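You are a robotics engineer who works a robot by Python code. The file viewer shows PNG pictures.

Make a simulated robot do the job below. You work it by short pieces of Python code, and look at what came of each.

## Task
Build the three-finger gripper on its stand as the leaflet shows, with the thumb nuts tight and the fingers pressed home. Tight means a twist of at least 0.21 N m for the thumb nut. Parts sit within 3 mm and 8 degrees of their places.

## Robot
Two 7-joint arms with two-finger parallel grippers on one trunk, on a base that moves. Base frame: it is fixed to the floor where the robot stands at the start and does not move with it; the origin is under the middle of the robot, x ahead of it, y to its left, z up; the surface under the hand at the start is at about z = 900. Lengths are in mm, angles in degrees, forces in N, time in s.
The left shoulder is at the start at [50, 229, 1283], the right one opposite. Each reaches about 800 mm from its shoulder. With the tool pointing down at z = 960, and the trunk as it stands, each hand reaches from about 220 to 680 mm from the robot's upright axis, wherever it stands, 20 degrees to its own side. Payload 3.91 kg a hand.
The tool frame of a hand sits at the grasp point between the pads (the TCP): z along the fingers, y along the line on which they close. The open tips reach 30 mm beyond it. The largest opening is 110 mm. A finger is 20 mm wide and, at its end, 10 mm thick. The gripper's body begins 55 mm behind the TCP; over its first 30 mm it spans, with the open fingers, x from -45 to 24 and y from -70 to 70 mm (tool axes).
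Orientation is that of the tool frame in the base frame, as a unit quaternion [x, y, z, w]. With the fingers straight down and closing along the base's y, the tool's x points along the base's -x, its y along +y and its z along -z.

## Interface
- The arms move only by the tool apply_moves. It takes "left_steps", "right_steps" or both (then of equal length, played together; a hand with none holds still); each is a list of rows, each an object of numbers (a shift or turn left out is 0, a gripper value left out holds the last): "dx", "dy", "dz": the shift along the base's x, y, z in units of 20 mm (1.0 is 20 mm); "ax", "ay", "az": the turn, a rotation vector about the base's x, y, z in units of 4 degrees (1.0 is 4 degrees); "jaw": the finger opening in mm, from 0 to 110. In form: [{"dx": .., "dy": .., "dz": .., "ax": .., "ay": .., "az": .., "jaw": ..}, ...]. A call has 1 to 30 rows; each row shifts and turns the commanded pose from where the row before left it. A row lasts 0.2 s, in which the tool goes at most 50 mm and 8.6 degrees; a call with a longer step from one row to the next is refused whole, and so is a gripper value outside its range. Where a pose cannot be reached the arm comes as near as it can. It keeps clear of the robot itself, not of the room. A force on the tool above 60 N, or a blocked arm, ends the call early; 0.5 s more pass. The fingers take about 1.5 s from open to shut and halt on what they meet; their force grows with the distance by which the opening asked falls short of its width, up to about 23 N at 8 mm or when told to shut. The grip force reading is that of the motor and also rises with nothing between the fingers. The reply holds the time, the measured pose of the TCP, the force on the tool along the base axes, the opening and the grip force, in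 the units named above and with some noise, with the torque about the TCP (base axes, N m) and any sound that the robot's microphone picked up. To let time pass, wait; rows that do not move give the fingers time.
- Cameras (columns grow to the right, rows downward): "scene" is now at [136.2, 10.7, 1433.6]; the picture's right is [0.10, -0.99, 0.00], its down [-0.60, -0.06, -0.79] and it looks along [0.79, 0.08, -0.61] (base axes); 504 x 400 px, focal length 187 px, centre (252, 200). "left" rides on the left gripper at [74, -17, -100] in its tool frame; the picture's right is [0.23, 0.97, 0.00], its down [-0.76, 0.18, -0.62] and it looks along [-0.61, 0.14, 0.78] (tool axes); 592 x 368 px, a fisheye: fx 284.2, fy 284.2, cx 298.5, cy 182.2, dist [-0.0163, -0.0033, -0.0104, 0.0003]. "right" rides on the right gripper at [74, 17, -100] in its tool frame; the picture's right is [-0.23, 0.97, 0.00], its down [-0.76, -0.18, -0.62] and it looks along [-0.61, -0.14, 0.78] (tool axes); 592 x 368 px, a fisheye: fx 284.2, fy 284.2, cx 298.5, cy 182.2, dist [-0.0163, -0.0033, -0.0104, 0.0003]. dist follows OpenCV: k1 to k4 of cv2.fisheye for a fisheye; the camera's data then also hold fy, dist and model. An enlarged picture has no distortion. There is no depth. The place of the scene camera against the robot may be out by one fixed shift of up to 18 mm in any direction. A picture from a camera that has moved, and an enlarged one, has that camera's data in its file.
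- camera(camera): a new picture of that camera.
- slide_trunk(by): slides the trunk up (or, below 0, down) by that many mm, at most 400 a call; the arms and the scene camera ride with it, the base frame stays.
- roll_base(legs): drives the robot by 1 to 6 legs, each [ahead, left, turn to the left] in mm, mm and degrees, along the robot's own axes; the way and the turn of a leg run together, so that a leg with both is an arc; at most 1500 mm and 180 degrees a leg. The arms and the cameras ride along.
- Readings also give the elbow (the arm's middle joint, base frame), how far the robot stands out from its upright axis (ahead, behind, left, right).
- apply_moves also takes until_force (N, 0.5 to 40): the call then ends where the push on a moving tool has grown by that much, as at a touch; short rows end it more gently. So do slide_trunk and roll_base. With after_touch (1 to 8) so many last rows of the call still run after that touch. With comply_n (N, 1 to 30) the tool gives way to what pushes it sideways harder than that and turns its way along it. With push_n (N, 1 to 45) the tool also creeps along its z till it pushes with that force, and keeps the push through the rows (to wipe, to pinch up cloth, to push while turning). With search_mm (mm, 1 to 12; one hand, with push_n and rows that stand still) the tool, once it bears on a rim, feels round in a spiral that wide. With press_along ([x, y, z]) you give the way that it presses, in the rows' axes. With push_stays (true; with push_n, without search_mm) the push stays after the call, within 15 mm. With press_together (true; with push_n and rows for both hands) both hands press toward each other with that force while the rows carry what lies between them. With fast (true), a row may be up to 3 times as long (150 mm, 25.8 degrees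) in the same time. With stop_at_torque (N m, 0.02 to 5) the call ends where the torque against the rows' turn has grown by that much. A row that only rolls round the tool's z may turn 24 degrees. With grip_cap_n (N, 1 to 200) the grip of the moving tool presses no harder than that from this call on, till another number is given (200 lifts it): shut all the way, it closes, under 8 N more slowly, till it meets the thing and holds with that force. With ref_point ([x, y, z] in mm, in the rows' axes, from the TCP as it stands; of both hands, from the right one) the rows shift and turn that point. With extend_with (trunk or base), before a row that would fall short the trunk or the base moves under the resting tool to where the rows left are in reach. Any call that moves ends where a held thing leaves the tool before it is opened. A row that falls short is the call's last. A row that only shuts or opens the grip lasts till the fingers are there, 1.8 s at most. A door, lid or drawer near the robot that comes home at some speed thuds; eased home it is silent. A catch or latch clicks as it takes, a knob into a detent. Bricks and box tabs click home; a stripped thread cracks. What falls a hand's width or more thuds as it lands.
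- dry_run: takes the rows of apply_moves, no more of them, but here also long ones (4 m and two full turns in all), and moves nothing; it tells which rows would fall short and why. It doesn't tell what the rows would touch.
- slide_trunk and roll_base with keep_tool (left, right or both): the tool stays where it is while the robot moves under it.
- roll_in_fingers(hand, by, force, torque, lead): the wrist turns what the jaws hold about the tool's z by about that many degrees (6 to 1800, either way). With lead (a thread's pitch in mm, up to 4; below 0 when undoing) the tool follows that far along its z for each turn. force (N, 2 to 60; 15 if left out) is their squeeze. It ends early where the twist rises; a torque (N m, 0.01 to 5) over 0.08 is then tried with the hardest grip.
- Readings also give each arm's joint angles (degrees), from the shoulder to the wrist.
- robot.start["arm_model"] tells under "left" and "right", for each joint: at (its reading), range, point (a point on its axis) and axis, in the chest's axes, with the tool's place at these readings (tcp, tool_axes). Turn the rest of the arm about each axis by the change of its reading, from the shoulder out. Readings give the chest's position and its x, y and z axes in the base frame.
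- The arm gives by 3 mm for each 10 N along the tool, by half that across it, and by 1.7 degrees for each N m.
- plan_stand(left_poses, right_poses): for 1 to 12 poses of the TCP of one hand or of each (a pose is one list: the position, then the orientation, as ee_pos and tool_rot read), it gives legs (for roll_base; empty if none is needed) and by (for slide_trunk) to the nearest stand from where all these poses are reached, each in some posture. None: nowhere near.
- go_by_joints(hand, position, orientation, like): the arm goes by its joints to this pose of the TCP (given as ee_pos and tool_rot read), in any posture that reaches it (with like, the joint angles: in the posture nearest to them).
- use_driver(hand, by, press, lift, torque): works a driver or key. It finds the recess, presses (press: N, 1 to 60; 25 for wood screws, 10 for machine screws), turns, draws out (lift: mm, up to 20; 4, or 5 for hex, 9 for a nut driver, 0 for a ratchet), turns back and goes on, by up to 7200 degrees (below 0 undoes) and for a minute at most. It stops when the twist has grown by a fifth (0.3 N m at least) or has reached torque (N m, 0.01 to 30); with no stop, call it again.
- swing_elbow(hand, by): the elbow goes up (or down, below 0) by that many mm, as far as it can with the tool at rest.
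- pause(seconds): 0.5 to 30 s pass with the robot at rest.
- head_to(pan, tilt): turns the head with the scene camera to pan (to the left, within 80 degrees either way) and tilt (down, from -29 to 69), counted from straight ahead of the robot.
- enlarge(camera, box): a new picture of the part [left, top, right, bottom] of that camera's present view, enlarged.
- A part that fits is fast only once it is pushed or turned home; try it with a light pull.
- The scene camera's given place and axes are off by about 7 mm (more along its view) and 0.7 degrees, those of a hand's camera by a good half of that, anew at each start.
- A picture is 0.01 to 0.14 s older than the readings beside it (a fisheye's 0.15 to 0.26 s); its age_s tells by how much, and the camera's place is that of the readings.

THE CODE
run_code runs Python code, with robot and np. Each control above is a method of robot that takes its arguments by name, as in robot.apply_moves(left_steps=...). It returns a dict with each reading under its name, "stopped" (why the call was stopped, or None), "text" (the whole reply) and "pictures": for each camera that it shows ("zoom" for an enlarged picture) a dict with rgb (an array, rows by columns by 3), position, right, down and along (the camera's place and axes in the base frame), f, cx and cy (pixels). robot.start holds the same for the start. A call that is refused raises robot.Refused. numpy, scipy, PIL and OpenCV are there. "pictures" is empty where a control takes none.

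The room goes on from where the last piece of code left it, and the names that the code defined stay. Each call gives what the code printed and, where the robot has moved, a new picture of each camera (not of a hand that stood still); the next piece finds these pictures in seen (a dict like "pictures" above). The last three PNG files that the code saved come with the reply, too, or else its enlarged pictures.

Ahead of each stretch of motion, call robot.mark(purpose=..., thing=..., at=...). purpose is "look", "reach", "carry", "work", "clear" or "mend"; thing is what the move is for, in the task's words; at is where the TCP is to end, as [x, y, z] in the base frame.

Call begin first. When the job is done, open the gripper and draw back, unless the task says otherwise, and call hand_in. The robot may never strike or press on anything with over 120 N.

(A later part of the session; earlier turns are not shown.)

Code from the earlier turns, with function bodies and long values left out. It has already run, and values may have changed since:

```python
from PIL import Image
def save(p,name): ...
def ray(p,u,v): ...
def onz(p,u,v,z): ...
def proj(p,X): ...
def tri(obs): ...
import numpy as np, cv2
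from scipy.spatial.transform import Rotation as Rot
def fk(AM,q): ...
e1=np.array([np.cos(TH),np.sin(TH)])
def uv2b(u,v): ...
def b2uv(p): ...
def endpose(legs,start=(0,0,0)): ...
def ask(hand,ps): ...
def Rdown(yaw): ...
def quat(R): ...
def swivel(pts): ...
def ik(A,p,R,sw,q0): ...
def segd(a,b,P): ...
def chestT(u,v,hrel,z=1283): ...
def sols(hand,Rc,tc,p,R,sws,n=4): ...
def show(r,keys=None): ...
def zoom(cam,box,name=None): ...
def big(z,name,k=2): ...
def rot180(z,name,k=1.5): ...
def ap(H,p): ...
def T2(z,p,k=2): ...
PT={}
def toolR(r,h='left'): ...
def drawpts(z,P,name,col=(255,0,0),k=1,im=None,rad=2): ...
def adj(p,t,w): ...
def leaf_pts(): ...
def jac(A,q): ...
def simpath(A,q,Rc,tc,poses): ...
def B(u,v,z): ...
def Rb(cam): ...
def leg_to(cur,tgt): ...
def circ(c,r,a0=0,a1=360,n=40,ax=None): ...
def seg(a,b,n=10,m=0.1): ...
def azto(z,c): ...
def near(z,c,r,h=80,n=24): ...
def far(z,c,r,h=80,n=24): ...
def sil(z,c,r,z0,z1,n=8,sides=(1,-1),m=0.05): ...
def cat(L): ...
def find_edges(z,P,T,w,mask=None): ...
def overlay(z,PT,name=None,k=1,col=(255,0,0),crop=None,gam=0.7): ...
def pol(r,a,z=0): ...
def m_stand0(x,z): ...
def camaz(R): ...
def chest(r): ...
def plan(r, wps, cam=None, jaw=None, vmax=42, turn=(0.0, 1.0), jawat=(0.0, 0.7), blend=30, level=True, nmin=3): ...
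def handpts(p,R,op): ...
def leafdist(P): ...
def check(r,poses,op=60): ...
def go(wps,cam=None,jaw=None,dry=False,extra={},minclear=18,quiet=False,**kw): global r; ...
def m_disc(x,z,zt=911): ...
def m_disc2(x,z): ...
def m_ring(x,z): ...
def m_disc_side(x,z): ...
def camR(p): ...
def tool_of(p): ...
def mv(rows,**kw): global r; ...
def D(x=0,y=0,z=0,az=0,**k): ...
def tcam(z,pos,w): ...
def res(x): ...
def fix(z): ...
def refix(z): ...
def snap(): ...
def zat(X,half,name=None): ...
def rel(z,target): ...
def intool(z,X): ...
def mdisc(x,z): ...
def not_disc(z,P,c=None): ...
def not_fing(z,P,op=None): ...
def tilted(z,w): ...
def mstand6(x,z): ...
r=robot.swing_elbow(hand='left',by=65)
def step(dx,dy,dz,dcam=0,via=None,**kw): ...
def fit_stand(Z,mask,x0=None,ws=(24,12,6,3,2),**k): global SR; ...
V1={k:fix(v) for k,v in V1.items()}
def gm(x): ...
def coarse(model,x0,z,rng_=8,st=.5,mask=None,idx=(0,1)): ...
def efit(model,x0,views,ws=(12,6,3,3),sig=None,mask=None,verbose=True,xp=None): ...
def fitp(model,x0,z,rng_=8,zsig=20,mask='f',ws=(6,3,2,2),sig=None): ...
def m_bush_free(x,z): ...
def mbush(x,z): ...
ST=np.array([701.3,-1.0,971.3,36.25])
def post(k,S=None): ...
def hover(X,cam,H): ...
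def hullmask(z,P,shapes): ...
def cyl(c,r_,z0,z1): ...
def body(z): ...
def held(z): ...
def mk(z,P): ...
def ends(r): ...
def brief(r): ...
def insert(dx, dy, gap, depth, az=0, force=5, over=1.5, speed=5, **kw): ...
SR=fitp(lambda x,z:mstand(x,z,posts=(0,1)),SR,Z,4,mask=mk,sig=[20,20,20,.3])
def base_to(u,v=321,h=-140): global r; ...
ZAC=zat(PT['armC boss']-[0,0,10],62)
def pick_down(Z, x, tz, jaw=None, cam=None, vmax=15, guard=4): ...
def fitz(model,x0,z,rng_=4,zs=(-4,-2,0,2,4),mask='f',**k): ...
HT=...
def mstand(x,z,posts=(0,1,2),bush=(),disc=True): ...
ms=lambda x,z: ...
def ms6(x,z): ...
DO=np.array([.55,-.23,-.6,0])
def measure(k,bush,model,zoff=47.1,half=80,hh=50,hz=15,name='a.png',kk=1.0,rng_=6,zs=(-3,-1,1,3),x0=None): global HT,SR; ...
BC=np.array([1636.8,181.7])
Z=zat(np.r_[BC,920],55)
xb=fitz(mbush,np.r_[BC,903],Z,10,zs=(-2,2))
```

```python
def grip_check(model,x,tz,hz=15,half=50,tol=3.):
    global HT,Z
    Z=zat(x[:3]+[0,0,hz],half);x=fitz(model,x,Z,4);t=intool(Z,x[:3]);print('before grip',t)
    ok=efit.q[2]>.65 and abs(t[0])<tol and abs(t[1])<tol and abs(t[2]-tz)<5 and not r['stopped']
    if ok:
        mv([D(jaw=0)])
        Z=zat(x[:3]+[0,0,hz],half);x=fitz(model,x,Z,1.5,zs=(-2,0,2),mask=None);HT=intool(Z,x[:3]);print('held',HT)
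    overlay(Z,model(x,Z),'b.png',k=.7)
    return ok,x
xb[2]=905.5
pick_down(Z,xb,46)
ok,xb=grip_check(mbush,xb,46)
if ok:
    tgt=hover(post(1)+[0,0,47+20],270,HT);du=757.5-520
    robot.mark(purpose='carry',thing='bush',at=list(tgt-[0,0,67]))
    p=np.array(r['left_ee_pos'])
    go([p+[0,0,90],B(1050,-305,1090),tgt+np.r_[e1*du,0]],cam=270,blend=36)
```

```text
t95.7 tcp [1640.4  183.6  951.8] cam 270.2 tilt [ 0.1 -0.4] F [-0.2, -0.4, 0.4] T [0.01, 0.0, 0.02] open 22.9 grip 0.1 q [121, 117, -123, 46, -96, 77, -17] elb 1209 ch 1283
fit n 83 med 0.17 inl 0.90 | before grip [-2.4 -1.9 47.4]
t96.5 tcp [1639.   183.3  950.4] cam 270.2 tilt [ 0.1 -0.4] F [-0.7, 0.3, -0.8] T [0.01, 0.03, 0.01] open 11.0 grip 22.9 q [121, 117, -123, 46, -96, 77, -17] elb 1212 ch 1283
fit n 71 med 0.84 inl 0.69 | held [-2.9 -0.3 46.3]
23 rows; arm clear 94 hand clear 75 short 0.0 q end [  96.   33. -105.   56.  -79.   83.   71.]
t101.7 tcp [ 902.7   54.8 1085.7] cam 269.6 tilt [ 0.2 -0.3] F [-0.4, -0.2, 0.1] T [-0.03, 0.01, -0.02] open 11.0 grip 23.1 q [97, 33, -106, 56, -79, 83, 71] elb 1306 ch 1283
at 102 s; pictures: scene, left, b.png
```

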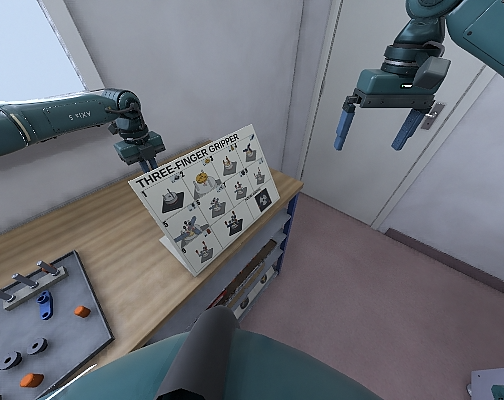

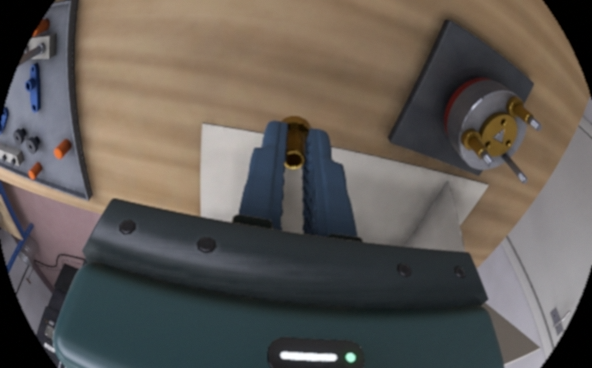

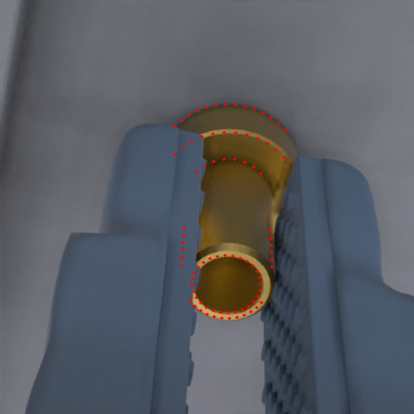

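```python
base_to(520,v=318.5)
def lean(model):
    def m(x,z):
        c=np.array(x[:3]);Rw=Rot.from_rotvec(np.radians([x[-2],x[-1],0])).as_matrix()
        P,T=model(x[:-2],z);return (P-c)@Rw.T+c,T@Rw.T
    return m
def mk_pad(z,P): # hides only what the pads cover
    return not_fing(z,P,r['left_opening']+2.2)
n=measure(1,(0,2),mbush,rng_=9)
Zh=zat(held(snap())+[0,0,15],42)
y=efit(lean(mbush),np.r_[held(Zh),0,0],[Zh],ws=(5,3,2,2),sig=[5,5,1,2,2],mask=mk_pad);print(intool(Zh,y[:3]),y[3:])
y0=efit(mbush,held(Zh),[Zh],ws=(5,3,2,2),sig=[5,5,2],mask=mk_pad);print(intool(Zh,y0[:3]))
P=lean(mbush)(y,Zh)[0];overlay(Zh,P[mk_pad(Zh,P)],'b.png')
```

```text
t104.1 tcp [ 660.    12.  1085.4] cam 269.2 tilt [ 0.3 -0.4] F [-0.6, -0.4, 0.2] T [0.02, 0.0, 0.0] open 11.0 grip 23.0 q [97, 33, -106, 56, -79, 83, 71] elb 1309 ch 1283
  base [520.9 320.3] -140.1
fit n 214 med 0.27 inl 0.96 | [699.   -1.3 970.9  36.3]
fit n 78/86 med 0.22 inl 0.94 | held [-2.8  0.1 46.1] need [6.41, 0.77, -21.47] by pick fit [  6.1   0.6 -21.3]
fit n 55/86 med 0.15 inl 0.98 | [-2.8 -0.1 45.9] [ 0.2 -0.1]
fit n 55/86 med 0.21 inl 0.98 | [-2.9  0.  46.2]
at 104 s; pictures: scene, right, left, a.png, b.png
```

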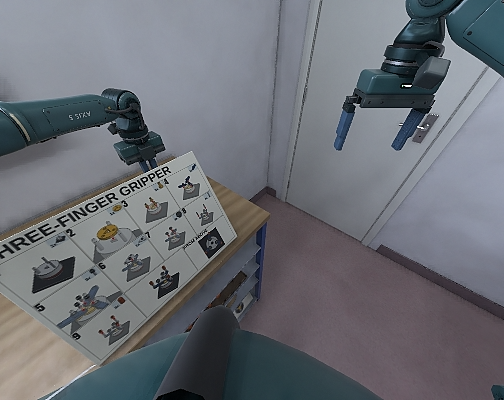

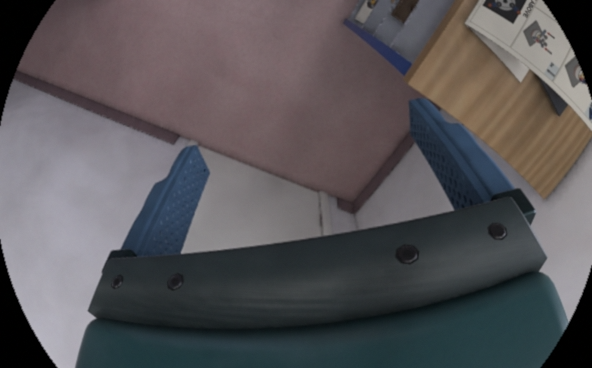

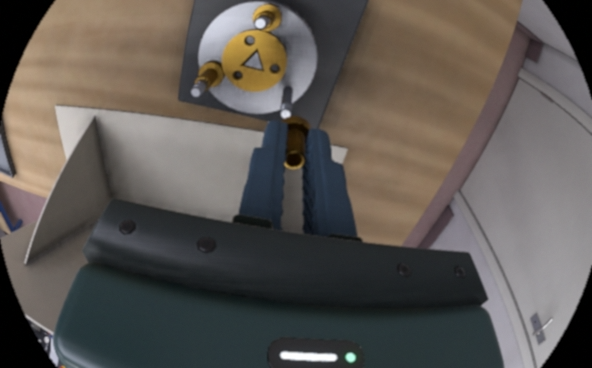

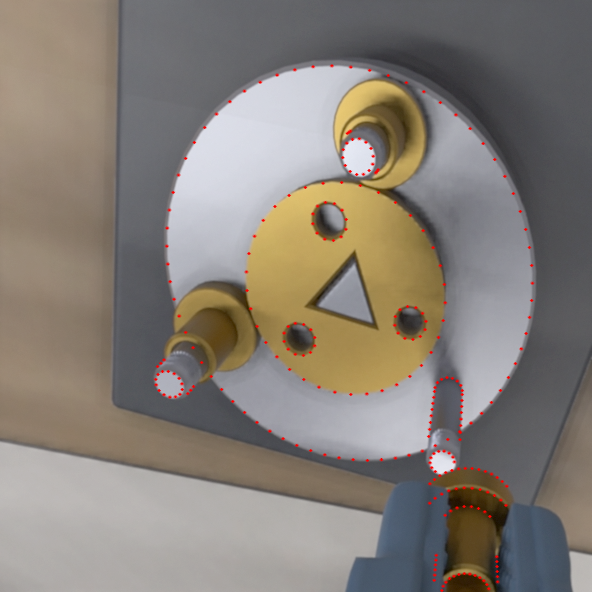

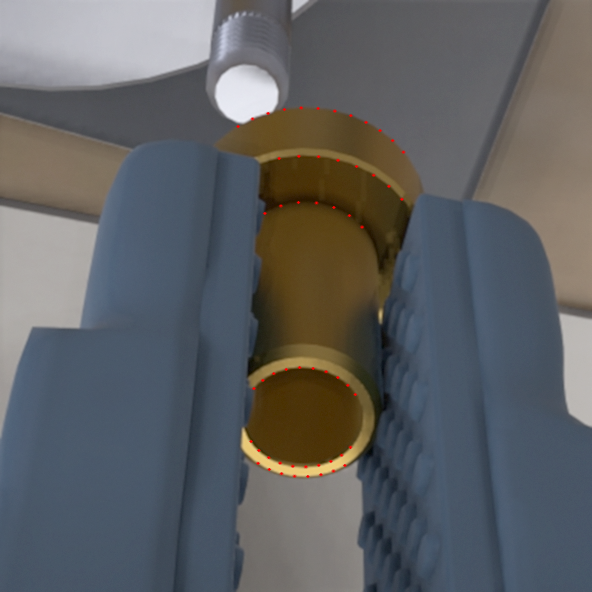

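```python
insert(6.35,.75,21.4,47.1,force=8)
n=measure(1,(0,1,2),mbush,zoff=0,half=120,kk=.8)
```

```text
t108.1 tcp [ 666.5   11.5 1017.4] cam 269.2 tilt [ 0.4 -0.3] F [2.9, 0.7, 0.1] T [0.03, -0.08, 0.01] open 11.0 grip 22.9 q [90, 33, -107, 55, -80, 76, 70] elb 1276 ch 1283
fit n 171 med 0.29 inl 0.95 | [699.   -0.5 970.6  36.3]
fit n 69/86 med 0.53 inl 0.90 | held [-2.8  0.  46. ] need [0.4, -0.05, -1.09] by pick fit [ 0.1 -0.2 -0.9]
at 108 s; pictures: scene, left, a.png
```

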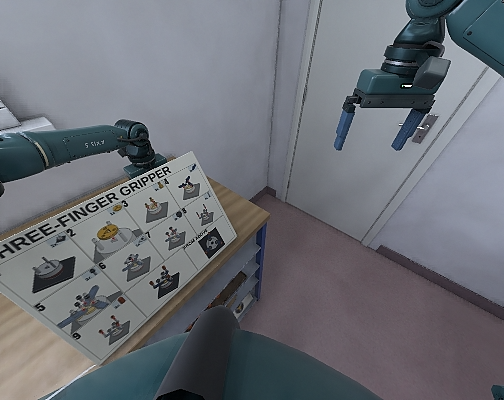

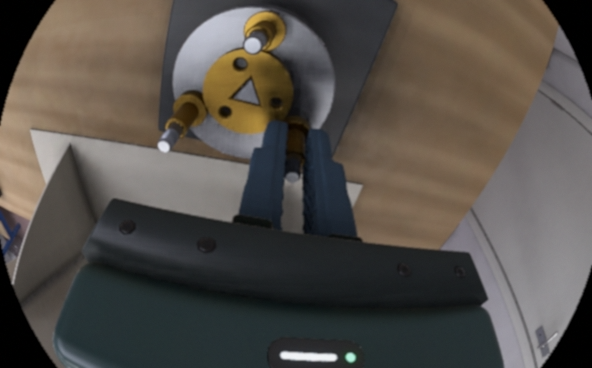

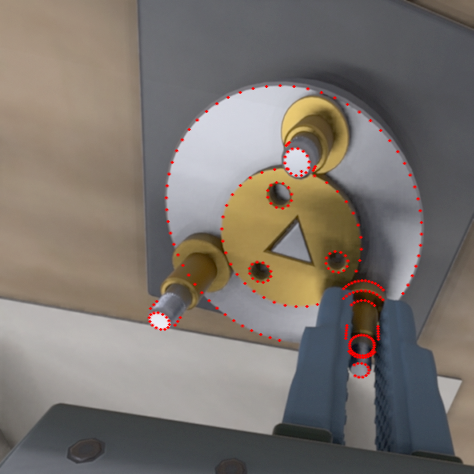

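```python
def m_arm_free(x,z):
    cx,cy,z0,a,Ll,Ls,hb,H,w,rl,rs,ri,ro,re=x;c=np.array([cx,cy,z0]);u=pol(1,a);n=pol(1,a+90);t=c+[0,0,hb]
    return cat([circ(t+u*Ll,rl,n=20),circ(t-u*Ls,rs,n=16),circ(c+[0,0,H],ri,n=24),circ(c+[0,0,H],ro,n=24),circ(t+u*Ll,w,a-85,a+85,14),
      seg(t+u*18+n*w,t+u*Ll+n*w,8),seg(t+u*18-n*w,t+u*Ll-n*w,8),circ(t-u*Ls,re,a+110,a+250,10)])
Image.fromarray(np.hstack([overlay(ZAC,np.zeros((0,3))),overlay(V1['armB_boss'],np.zeros((0,3)))])).save('a.png')
```

```text
at 108 s; pictures: a.png
```

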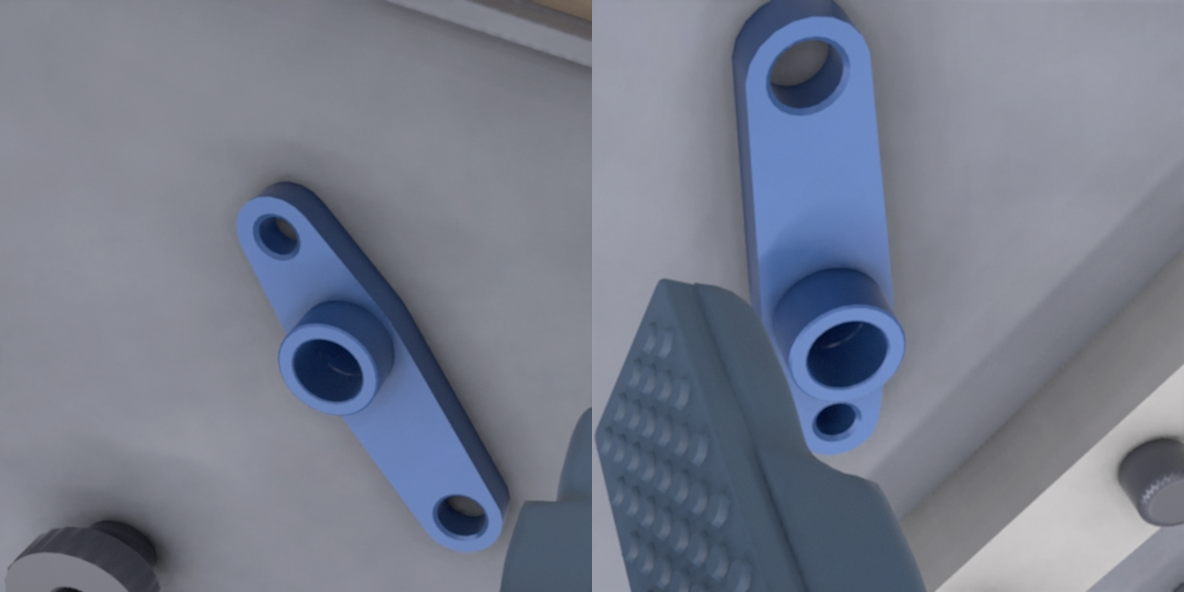

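```python
def m_arm_free(x,z):
    cx,cy,z0,a,Ll,Ls,hb,H,w,rl,rs,ri,ro,re=x;c=np.array([cx,cy,z0]);u=pol(1,a);t=c+[0,0,hb]
    return cat([circ(t+u*Ll,rl,n=20),circ(t-u*Ls,rs,n=16),circ(c+[0,0,H],ri,n=24),far(z,c+[0,0,H],ro,80,14),circ(t+u*Ll,w,a-80,a+80,14),circ(t-u*Ls,re,a+110,a+250,10),near(z,t,ro+.4,60,10),near(z,c-u*Ls,re,40,6)])
pl_,ps_=onz(ZAC,461,516,915),onz(ZAC,276,237,915);a=np.degrees(np.arctan2(*(pl_-ps_)[1::-1]));print(np.linalg.norm(pl_-ps_),a)
c=ps_+pol(22.7,a)
for H in(20,22,24): print(H,onz(ZAC,327,371,905+H)-c)
xa=efit(m_arm_free,[c[0],c[1],905,a,42,22.7,10,22,9,5.7,4,6.6,8.7,7],[ZAC],ws=(7,4,3,2),sig=[5,5,.01,5,2,2,1,2,1,1,1,1,1,1]);print(np.round(xa,2).tolist())
overlay(ZAC,m_arm_free(xa,ZAC),'a.png',k=1.3)
```

```text
61.97272315909784 135.6442686800881
20 [ 1.5  0.  10. ]
22 [ 1.1 -1.1 12. ]
24 [ 0.6 -2.3 14. ]
fit n 108/114 med 0.35 inl 0.88 | [1551.56, 155.48, 905.0, 136.39, 42.72, 21.17, 9.77, 22.07, 9.4, 6.89, 3.98, 6.05, 8.28, 6.82]
at 108 s; pictures: a.png
```

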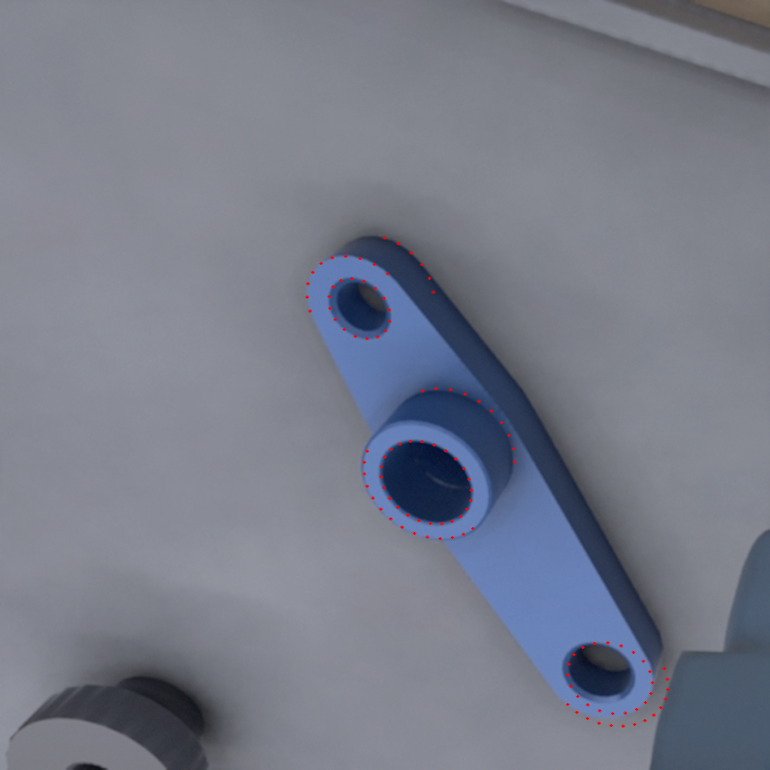

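```python
robot.mark(purpose='clear',thing='bush',at=[667,12,1090])
mv([D(.4,0,-1),D(jaw=24)])
AA=np.array([1266,168.])
robot.mark(purpose='reach',thing='blue arm',at=[AA[0],AA[1],947])
p=np.array(r['left_ee_pos'])
go([p+[0,0,75],B(500,-285,1095),np.r_[AA,1062],np.r_[AA,992]],cam=261.7,jaw=30,jawat=(.25,1),turn=(.16,.8),blend=30)
Z=zat(np.r_[AA,915],70,'a.png')
```

```text
t109.6 tcp [ 666.4   10.  1017. ] cam 269.2 tilt [ 0.4 -0.3] F [-0.3, 1.1, -0.9] T [-0.01, 0.02, 0.0] open 23.8 grip 0.0 q [90, 33, -107, 55, -80, 76, 70] elb 1275 ch 1283
21 rows; arm clear 55 hand clear 47 short 0.0 q end [ 109.  131. -111.   92. -103.   84.    6.]
t114.2 tcp [1265.5  169.8  990.1] cam 261.7 tilt [ 0.1 -0.6] F [1.1, 0.2, -0.1] T [-0.01, 0.0, 0.01] open 29.7 grip 0.2 q [109, 132, -111, 93, -103, 84, 6] elb 1216 ch 1285
at 114 s; pictures: scene, left, a.png
```

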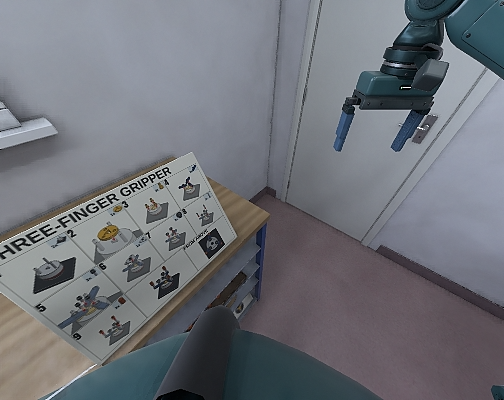

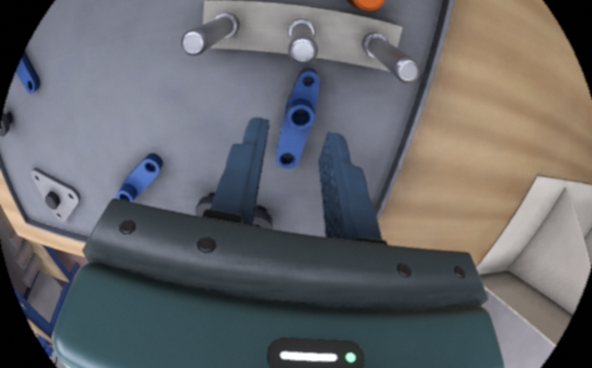

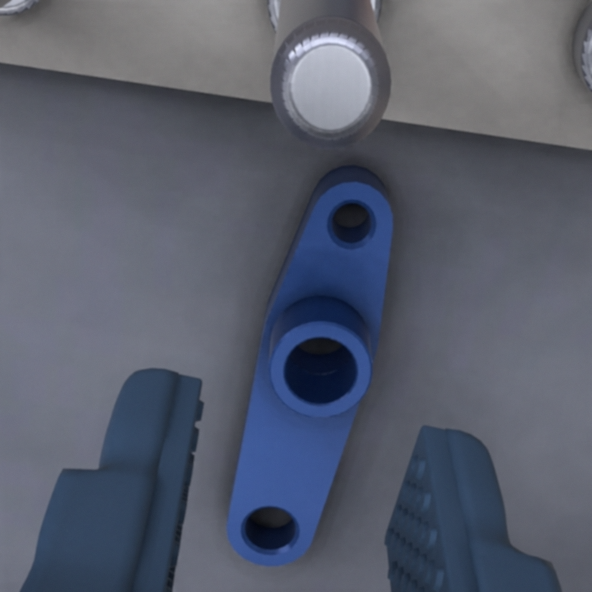

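```python
ZFIN={k:zat(np.r_[PT[k][:2]+[4,-1],945],60) for k in('finA','finB','finC')}
pl_,ps_=onz(Z,270,529,915),onz(Z,351,225,915);a=np.degrees(np.arctan2(*(pl_-ps_)[1::-1]));print(np.linalg.norm(pl_-ps_),a)
c=ps_+pol(21.8,a)
xa=efit(m_arm_free,[c[0],c[1],905,a,42,21.8,10,22.5,8.3,5.3,4.1,6.25,8.55,7],[Z],ws=(7,4,3,2),sig=[5,5,.01,5,2,2,1,2,1,1,1,1,1,1]);print(np.round(xa,2).tolist())
overlay(Z,m_arm_free(xa,Z),'a.png',k=1.)
src=open('mot.py').read().replace("level=True,nmin=3","level=True,nmin=3,untilt=None").replace("    for n in range(nmin,61):","    if untilt is not None: tilt=np.radians([-untilt[1],untilt[0],0.])\n    for n in range(nmin,61):")
exec(src);open('mot.py','w').write(src)
rows,poses=plan(r,[np.array(r['left_ee_pos'])-[0,0,40]],untilt=(.12,-.38));print(np.degrees(poses[-1][1][:2,2]),np.degrees(toolR(r)[:2,2]))
```

```text
63.00982749580819 91.69616547027462
fit n 114/114 med 0.18 inl 0.99 | [1261.55, 170.16, 905.0, 91.63, 41.08, 21.73, 10.05, 21.8, 9.27, 5.17, 4.09, 6.18, 8.57, 6.97]
[-0.  -0.2] [ 0.1 -0.6]
at 114 s; pictures: a.png
```

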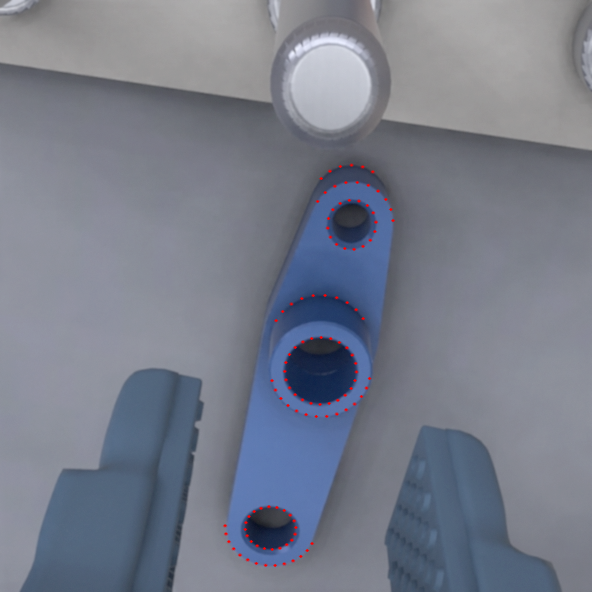

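```python
xa=efit(m_arm_free,np.r_[xa[:4],41.8,21.75,10,22,8.4,5.9,4.1,6.2,8.57,7],[Z],ws=(3,2,2),sig=[5,5,.01,5,.5,2,1,2,.3,.3,1,1,1,1]);print(np.round(xa,2).tolist())
t=np.r_[xa[:2],905+42];h=Z['tcp'][2]-t[2]
go([rel(Z,t+[0,0,h*.55]),rel(Z,t)],jaw=28,cam=xa[3]-11.2+180,vmax=15,blend=8,quiet=True,extra=dict(until_force=4),untilt=(.12,-.38))
Z=zat(np.r_[xa[:2],915],70)
def marm_d(d): return lambda x,z:m_arm_free(np.r_[x[:4],d],z)
x=fitz(marm_d(xa[4:]),xa[:4],Z,4);print(x,intool(Z,x[:3]))
xa2=efit(m_arm_free,np.r_[x,xa[4:]],[Z],ws=(3,2,2),sig=[5,5,5,5,.5,.02,1,2,.3,.3,1,1,1,1],mask=not_fing,xp=np.r_[x,xa[4],21.8,xa[6:]]);print(np.round(xa2,2).tolist(),intool(Z,xa2[:3]))
overlay(Z,m_arm_free(xa2,Z),'a.png',k=1.3)
```

```text
fit n 113/114 med 0.15 inl 1.00 | [1261.53, 170.19, 905.0, 91.72, 41.78, 21.76, 10.06, 21.72, 8.77, 5.89, 4.09, 6.18, 8.58, 6.96]
t116.5 tcp [1263.4  171.2  947.6] cam 260.6 tilt [0.1 0.2] F [-0.6, -0.8, -0.6] T [0.0, 0.01, 0.01] open 28.0 grip 0.0 q [112, 131, -119, 90, -104, 78, 5] elb 1207 ch 1285
fit n 100 med 0.28 inl 0.93 | [1262.6  170.4  903.5   91.7] [-0.   1.4 43.4]
fit n 101/114 med 0.22 inl 0.94 | [1262.59, 170.61, 903.25, 91.71, 41.86, 21.8, 10.05, 21.72, 8.81, 5.93, 4.13, 6.24, 8.59, 6.94] [-0.2  1.5 43.7]
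at 116 s; pictures: scene, left, a.png
```

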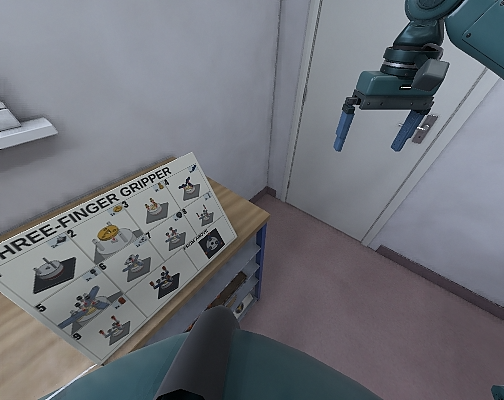

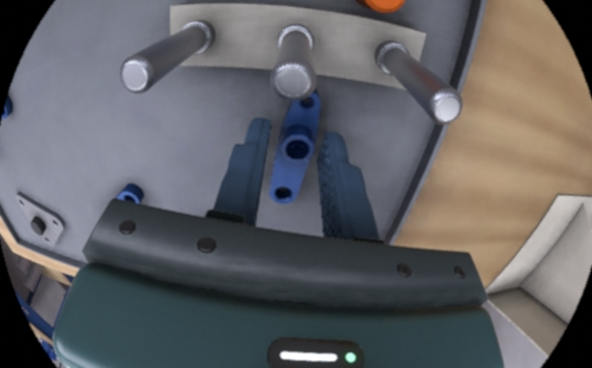

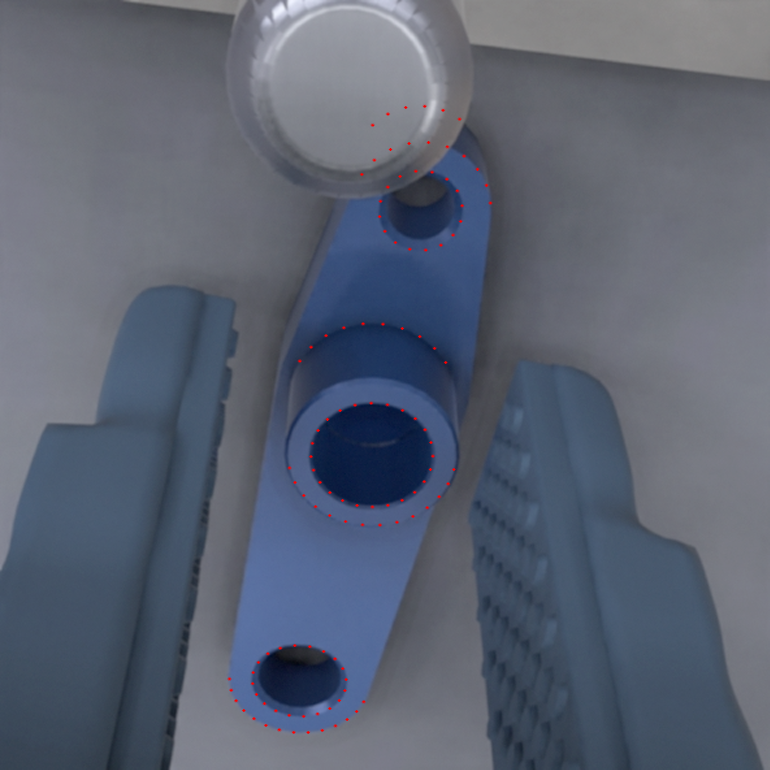

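```python
AD=np.array([41.85,21.8,10.05,21.75,8.8,5.92,4.12,6.22,8.59,6.95])
marm=marm_d(AD)
def nudge_grip(t,dz=0):
    d=toolR(r)@np.array([t[0],t[1],0.])
    rows=[D(d[0],d[1],dz)] if max(np.hypot(*d[:2]),abs(dz))>.9 else []
    return mv(rows+[D(jaw=0)])
nudge_grip([0,1.2],-1.3)
def hold_arm(name='b.png'):
    global HT,HA
    Z=zat(held(snap())+[0,0,10],70);x=fitz(marm,np.r_[held(Z),camaz(Z['R'])+11.2+HA],Z,2,zs=(-1.5,1.5),mask=mk_pad)
    HT=intool(Z,x[:3]);HA=(x[3]-camaz(Z['R'])-11.2)%360;print('held',HT,round(HA,2))
    P=marm(x,Z)[0];overlay(Z,P[mk_pad(Z,P)],name,k=.8);return Z,x
HT=np.array([0,0,42.2]);HA=180
Z,x=hold_arm()
def hole(k,S=None):
    S=ST if S is None else S;return S[:3]+[DO[0],DO[1],8]+pol(17.03,S[3]+DO[3]+25+120*k)
def link_az(k,S=None): d=post(k,S)-hole(k,S);return np.degrees(np.arctan2(d[1],d[0]))%360
ST=np.array([699.8,-.8,971.7,36.2]);print([round(link_az(k),1) for k in range(3)])
if efit.q[2]>.7 and 15<r['left_opening']<19:
    cam=(link_az(0)-HA-11.2)%360
    tgt=hover(post(0)+[0,0,47+14],cam,HT)
    robot.mark(purpose='carry',thing='blue arm',at=list(tgt-[0,0,53]))
    p=np.array(r['left_ee_pos'])
    go([p+[0,0,130],B(600,-295,1100),B(400,-297,1100),tgt],cam=cam,turn=(.18,.85),blend=34)
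```

```text
t117.2 tcp [1261.8  170.9  947. ] cam 260.7 tilt [0.1 0.2] F [-0.4, -0.3, 0.7] T [0.01, 0.0, 0.01] open 17.1 grip 22.9 q [112, 131, -120, 90, -105, 78, 5] elb 1205 ch 1285
fit n 80 med 0.31 inl 0.85 | held [-0.2 -0.1 41.1] 180.06
[np.float64(17.9), np.float64(137.4), np.float64(255.4)]
19 rows; arm clear 81 hand clear 39 short 0.0 q end [  96.   47. -104.   72.  -83.   82.   -9.]
t121.4 tcp [ 726.5   19.  1072.9] cam 186.4 tilt [ 0.1 -0.2] F [1.3, -0.5, -0.1] T [-0.01, 0.04, -0.03] open 17.2 grip 22.6 q [97, 47, -104, 72, -83, 82, -9] elb 1300 ch 1280
at 121 s; pictures: scene, left, b.png
```

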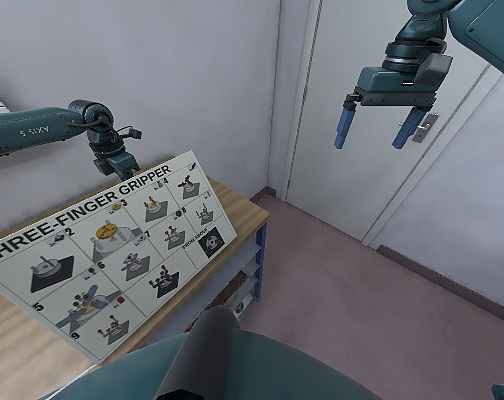

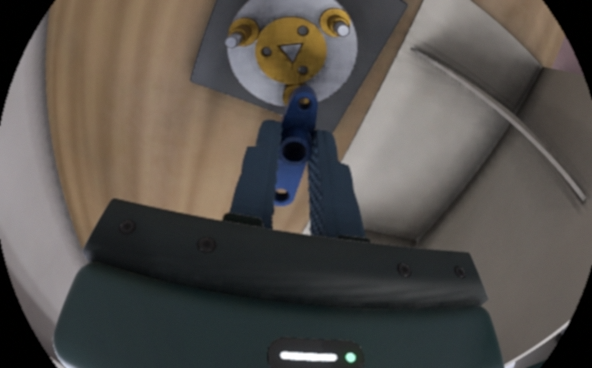

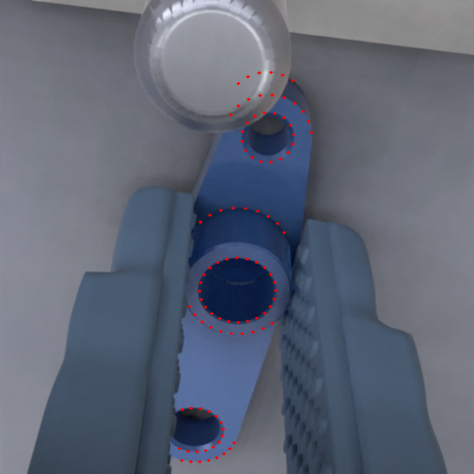

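```python
def armshapes(c,a,g=.8):
    u=pol(1,a)
    return [np.vstack([cyl(c-u*21.8,7+g,0,10),cyl(c,10.5+g,0,10)]),np.vstack([cyl(c+u*41.85,9+g,0,10),cyl(c,10.5+g,0,10)]),cyl(c,9+g,0,22)]
ARMS={}   # post -> azimuth of the arm placed there
def placed(S=None): return [s for k,a in ARMS.items() for s in armshapes(post(k,S)+[0,0,8.4],a)]
def bushshapes(S=None): return [s for k in range(3) for s in(cyl(post(k,S),11.2,0,8.4),cyl(post(k,S),6.6,0,31),cyl(post(k,S),4.5,0,44))]
def mstand2(x,z):
    # body rim, disc, post tops; points are tagged by what may hide them
    c=np.array(x[:3]);o=x[4:8] if len(x)>=8 else DO;d=c+[o[0],o[1],8+o[2]]
    L=[circ(c,47.03,n=80),circ(d,25,n=40)]+[circ(d+pol(17.03,x[3]+o[3]+25+120*k),4.09,n=14) for k in range(3)]
    L+=[circ(post(k,np.array(x))+[0,0,47.1],2.87,n=16) for k in range(3)]
    return cat(L)
def mk2(z,P):
    m=not_fing(z,P)&hullmask(z,P,[body(z)]+heldshapes(z))
    low=P[:,2]<SR[2]+15
    return m&(~low|hullmask(z,P,bushshapes(SR)+placed(SR)))
def heldshapes(z): return armshapes(held(z),camaz(z['R'])+11.2+HA)
def measure_arm(k,zoff=31.2,half=85,kk=1.0):
    global SR,HT,HA,DO
    Z=zat(ST[:3]+[0,0,15],half);SR=ST.copy()
    SR=fitz(mstand2,ST,Z,6,zs=(-3,-1,1,3),mask=mk2,sig=[20,20,20,.5])
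    y=efit(mstand2,np.r_[SR,DO],[Z],ws=(3,2,2),mask=mk2,sig=[20,20,20,.5,.3,.3,.2,1.5]);SR=y[:4];DO=y[4:];print(SR,'disc',np.round(DO,2).tolist())
    Zh,x=hold_arm()
    n=post(k,SR)+[0,0,zoff]-x[:3];da=(link_az(k,SR)-x[3]+180)%360-180;print('need',np.round(n,2).tolist(),'turn',round(da,2),'link az',round(link_az(k,SR),1),'span',np.linalg.norm((post(k,SR)-hole(k,SR))[:2]).round(2))
    P=mstand2(y,Z)[0];overlay(Z,P[mk2(Z,P)],'a.png',k=kk);return n,da
n,da=measure_arm(0)
```

```text
fit n 161 med 0.43 inl 0.94 | fit n 162/210 med 0.36 inl 0.95 | [698.5  -2.  970.5  36.3] disc [0.7, -0.36, -0.68, -0.12]
fit n 91 med 0.42 inl 0.82 | held [-0.2 -0.1 40.9] 179.7
need [-0.79, 0.33, -29.93] turn 1.12 link az 18.5 span 21.21
at 121 s; pictures: b.png, a.png
```

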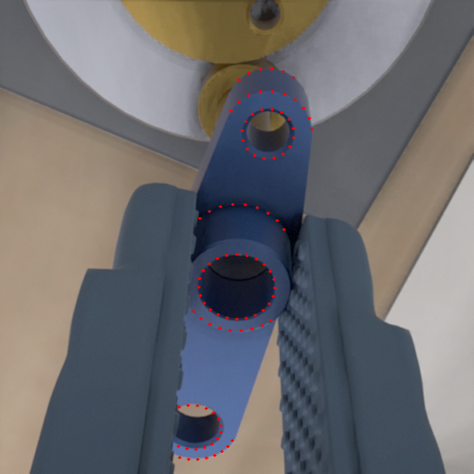

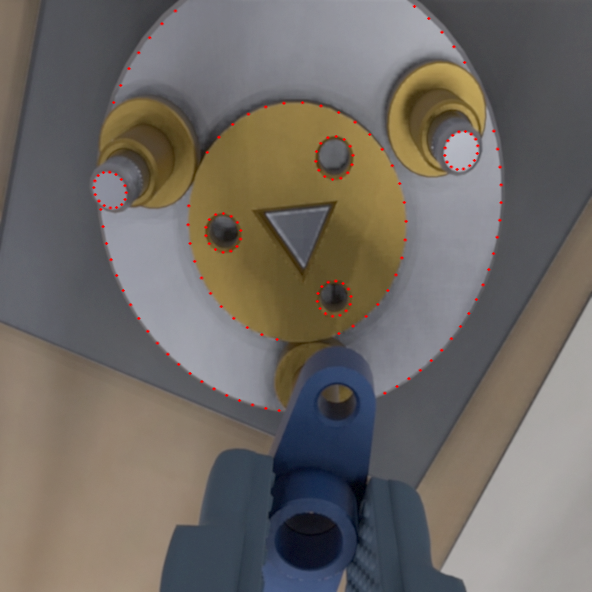

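```python
def arm_lean():
    Zh=zat(held(snap())+[0,0,10],70)
    y=efit(lean(marm),np.r_[held(Zh),camaz(Zh['R'])+11.2+HA,0,0],[Zh],ws=(4,3,2,2),sig=[5,5,2,3,3,3],mask=mk_pad);print('lean fit',intool(Zh,y[:3]),np.round(y[3:],2).tolist());return Zh,y
Zh,y=arm_lean()
print(post(0,SR)+[0,0,31.2]-y[:3])
if np.hypot(*y[4:])<1.2:
    n2=(n+post(0,SR)+[0,0,31.2]-y[:3])/2
    insert(n2[0],n2[1],-n2[2],22.8,az=.9,force=7,over=2)
    n,da=measure_arm(0,zoff=8.4,half=115)
```

```text
fit n 91/114 med 0.32 inl 0.93 | lean fit [ 0.1  0.  40.6] [377.72, 0.44, 0.78]
[ -0.4   0.3 -30.3]
t124.7 tcp [ 728.4   21.2 1021.7] cam 187.6 tilt [ 0.  -0.2] F [3.2, 2.1, 4.9] T [0.06, -0.1, 0.0] open 17.2 grip 23.0 q [91, 46, -105, 70, -85, 76, -8] elb 1278 ch 1280
fit n 144 med 0.37 inl 0.96 | fit n 143/210 med 0.31 inl 0.97 | [700.1  -0.2 972.   36.3] disc [0.76, -0.35, -0.75, 0.11]
fit n 86 med 0.28 inl 0.87 | held [-0.3  0.1 41.3] 180.05
need [0.45, 0.63, 0.45] turn -0.38 link az 18.4 span 21.19
at 125 s; pictures: scene, left, b.png, a.png
```

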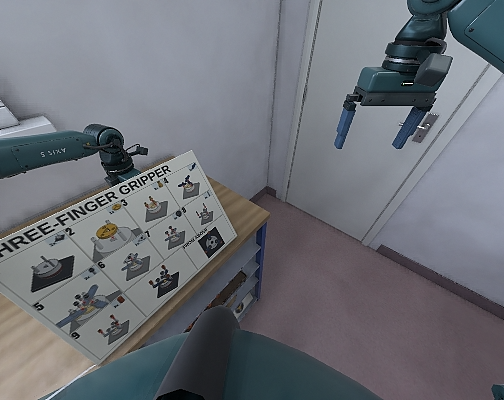

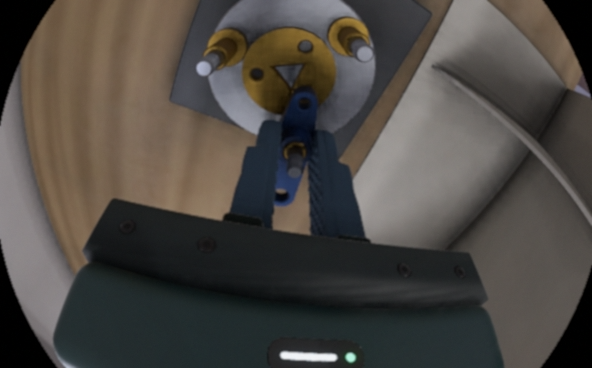

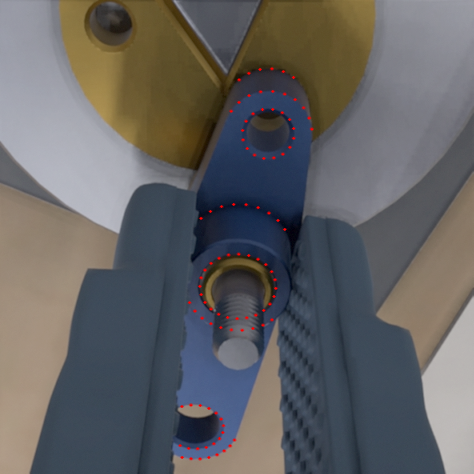

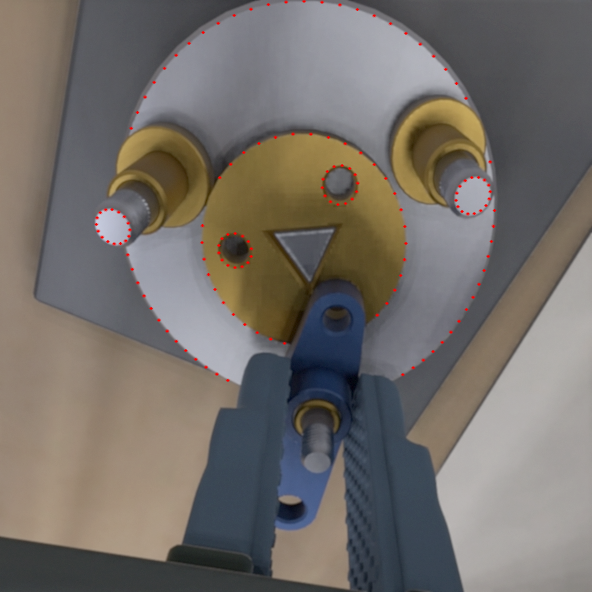

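```python
robot.mark(purpose='clear',thing='blue arm',at=[729,21,1095])
mv([D(.6,.45,.8,az=-.4),D(jaw=29)])
Z=zat(post(0,SR)+[0,0,18],75);SRr=fitz(mstand2,SR,zat(ST[:3]+[0,0,15],115),2,zs=(0,),mask=mk2,sig=[20,20,3,.5])
x=fitz(marm,np.r_[post(0,SRr)+[0,0,8.4],18.4],Z,1.5,zs=(0,),mask=not_fing);print(x[:3]-post(0,SRr),x[3],link_az(0,SRr))
ARMS[0]=x[3]
AB=np.array([1398,284.])
robot.mark(purpose='reach',thing='blue arm',at=[AB[0],AB[1],947])
p=np.array(r['left_ee_pos'])
go([p+[0,0,75],B(560,-295,1095),B(900,-215,1075),np.r_[AB,1030],np.r_[AB,990]],cam=222.7,turn=(.16,.8),blend=30)
Z=zat(np.r_[AB,915],70)
xa=fitz(marm,[AB[0],AB[1],905,222.7+11.2],Z,7,zs=(-2,2));print(xa,intool(Z,xa[:3]))
overlay(Z,marm(xa,Z),'a.png',k=.8)
```

```text
t125.7 tcp [ 729.8   19.  1019.1] cam 186.9 tilt [-0.1 -0.4] F [-0.4, -0.5, -0.5] T [0.01, 0.01, 0.02] open 28.9 grip 0.1 q [91, 46, -105, 71, -85, 76, -9] elb 1278 ch 1280
fit n 140 med 0.32 inl 0.91 | fit n 93 med 0.92 inl 0.69 | [-0.4 -0.8 10. ] 18.093385500285326 18.44460365850778
23 rows; arm clear 60 hand clear 40 short 0.0 q end [ 107.  146. -101.   81. -104.   86.  -61.]
t130.7 tcp [1399.6  283.7  990.9] cam 222.8 tilt [ 0.1 -0.1] F [-0.2, 0.6, -0.2] T [-0.02, 0.01, 0.0] open 28.9 grip 0.0 q [104, 146, -103, 80, -100, 83, -61] elb 1222 ch 1286
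fit n 110 med 0.52 inl 0.95 | [1398.3  283.6  904.   233.4] [-0.7  0.9 87.2]
at 131 s; pictures: scene, left, a.png
```

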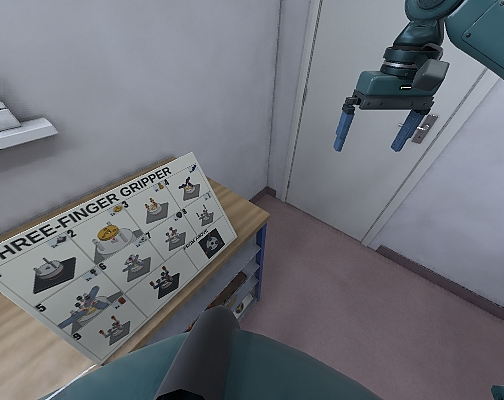

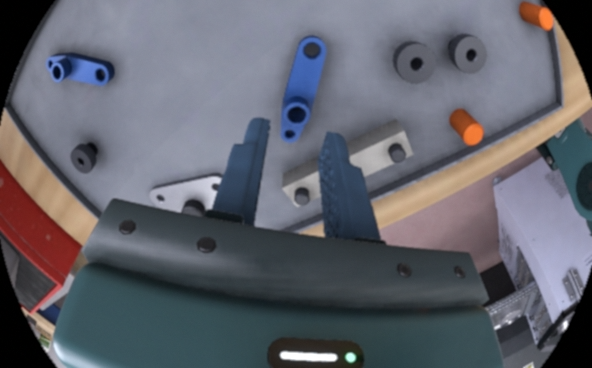

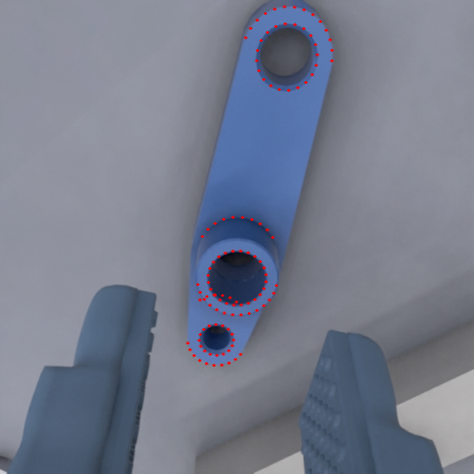

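```python
def marm(x,z):
    Ll,Ls,hb,H,w,rl,rs,ri,ro,re=AD;a=x[3];c=np.array(x[:3]);u=pol(1,a);t=c+[0,0,hb]
    sh=(z['position']-c)@u<0
    return cat([circ(t+u*Ll,rl,n=20),circ(t-u*Ls,rs,n=16),circ(c+[0,0,H],ri,n=24),far(z,c+[0,0,H],ro,80,14),circ(t+u*Ll,w,a-80,a+80,14),circ(t-u*Ls,re,a+110,a+250,10),near(z,t,ro+.4,60,10),
      circ(c-u*Ls,re,a+150,a+210,6) if sh else circ(c+u*Ll,w,a-30,a+30,6)])
def pick_arm(Z,xa,ha):
    global HT,HA
    xa=xa.copy();xa[2]=(xa[2]+904.5)/2
    pick_down(Z,xa,42,cam=(xa[3]-11.2-ha)%360,jaw=28)
    Z=zat(xa[:3]+[0,0,10],75);x=fitz(marm,xa,Z,4);t=intool(Z,x[:3]);print('before grip',t)
    overlay(Z,marm(x,Z),'a.png',k=.6)
    if efit.q[2]>.7 and np.hypot(*t[:2])<4 and 40.5<t[2]<47 and not r['stopped']:
        dz=min(0,42.5-t[2]);nudge_grip(t,dz);HT=np.array([0,0,t[2]+dz]);HT[0]=t[0] if max(np.hypot(*t[:2]),-dz)<=.9 else 0;HA=ha
        hold_arm();return efit.q[2]>.7 and 15<r['left_opening']<19
    return False
if pick_arm(Z,xa,0):
    cam=(link_az(2)-HA-11.2)%360
    tgt=hover(post(2)+[0,0,47+14],cam,HT)
    robot.mark(purpose='carry',thing='blue arm',at=list(tgt-[0,0,53]))
    p=np.array(r['left_ee_pos'])
    go([p+[0,0,90],B(880,-230,1095),B(420,-340,1100),tgt],cam=cam,turn=(.18,.85),blend=40)
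```

```text
t133.1 tcp [1395.6  285.8  945.6] cam 222.2 tilt [-0.1 -0.3] F [-0.6, 0.0, 0.6] T [-0.01, -0.02, -0.02] open 28.2 grip 0.0 q [104, 144, -112, 77, -98, 74, -62] elb 1222 ch 1286
fit n 91 med 0.48 inl 0.88 | before grip [-0.  -2.  41.1]
t133.8 tcp [1397.5  284.4  945.5] cam 222.2 tilt [ 0.2 -0.3] F [-0.1, -0.1, -0.4] T [0.02, 0.0, 0.02] open 20.0 grip 23.2 q [102, 143, -113, 76, -96, 72, -62] elb 1231 ch 1286
fit n 79 med 0.43 inl 0.86 | held [-0.1 -0.1 39.9] 359.66
at 134 s; pictures: scene, left, a.png, b.png
```

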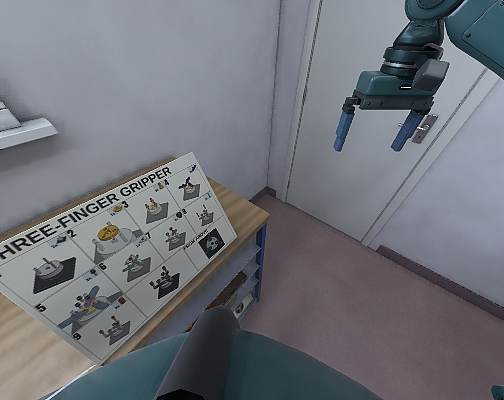

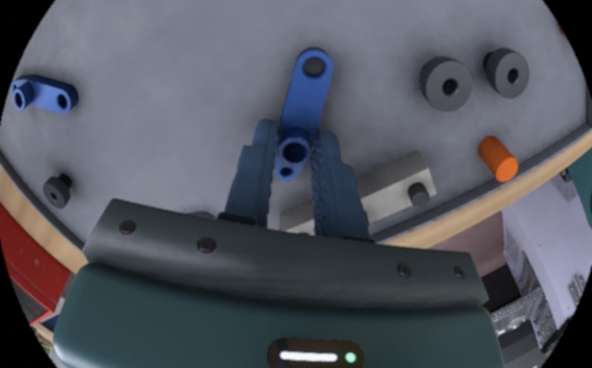

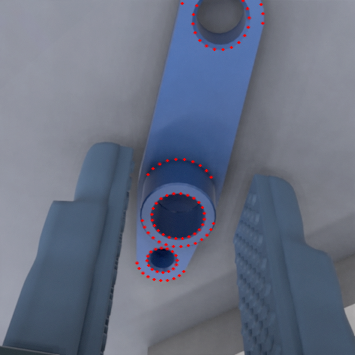

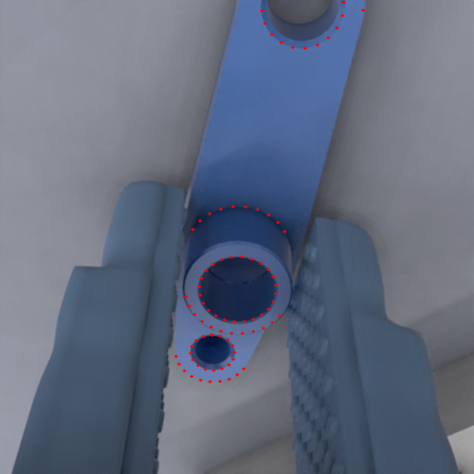

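```python
robot.mark(purpose='mend',thing='blue arm',at=[1397.5,284.4,948])
mv([D(jaw=25),D(z=2.5),D(),D(jaw=0)])
HT=np.array([0,0,42.4]);HA=0
def hold_arm(name='b.png'):
    global HT,HA
    Z=snap();a=camaz(Z['R'])+11.2+HA
    Z=zat(held(Z)+[0,0,10]+pol(8,a),88);x=fitz(marm,np.r_[held(Z),a],Z,2,zs=(-1.5,1.5),mask=mk_pad)
    HT=intool(Z,x[:3]);HA=(x[3]-camaz(Z['R'])-11.2+90)%360-90;print('held',HT,round(HA,2))
    P=marm(x,Z)[0];overlay(Z,P[mk_pad(Z,P)],name,k=.8);return Z,x
Z,x=hold_arm()
if efit.q[2]>.7 and 15<r['left_opening']<19:
    cam=(link_az(2)-HA-11.2)%360
    tgt=hover(post(2)+[0,0,47+14],cam,HT)
    robot.mark(purpose='carry',thing='blue arm',at=list(tgt-[0,0,53]))
    p=np.array(r['left_ee_pos'])
    if go([p+[0,0,90],B(880,-230,1095),B(420,-340,1100),tgt],cam=cam,turn=(.18,.85),blend=40):
        n,da=measure_arm(2)
```

```text
t135.4 tcp [1397.4  282.8  947. ] cam 222.3 tilt [ 0.2 -0.2] F [0.9, -0.5, 0.1] T [0.06, 0.02, 0.01] open 16.8 grip 23.2 q [99, 142, -114, 77, -93, 70, -61] elb 1235 ch 1282
fit n 85 med 0.64 inl 0.68 | held [-0.5 -0.2 40.3] 2.26
at 135 s; pictures: scene, left, b.png
```

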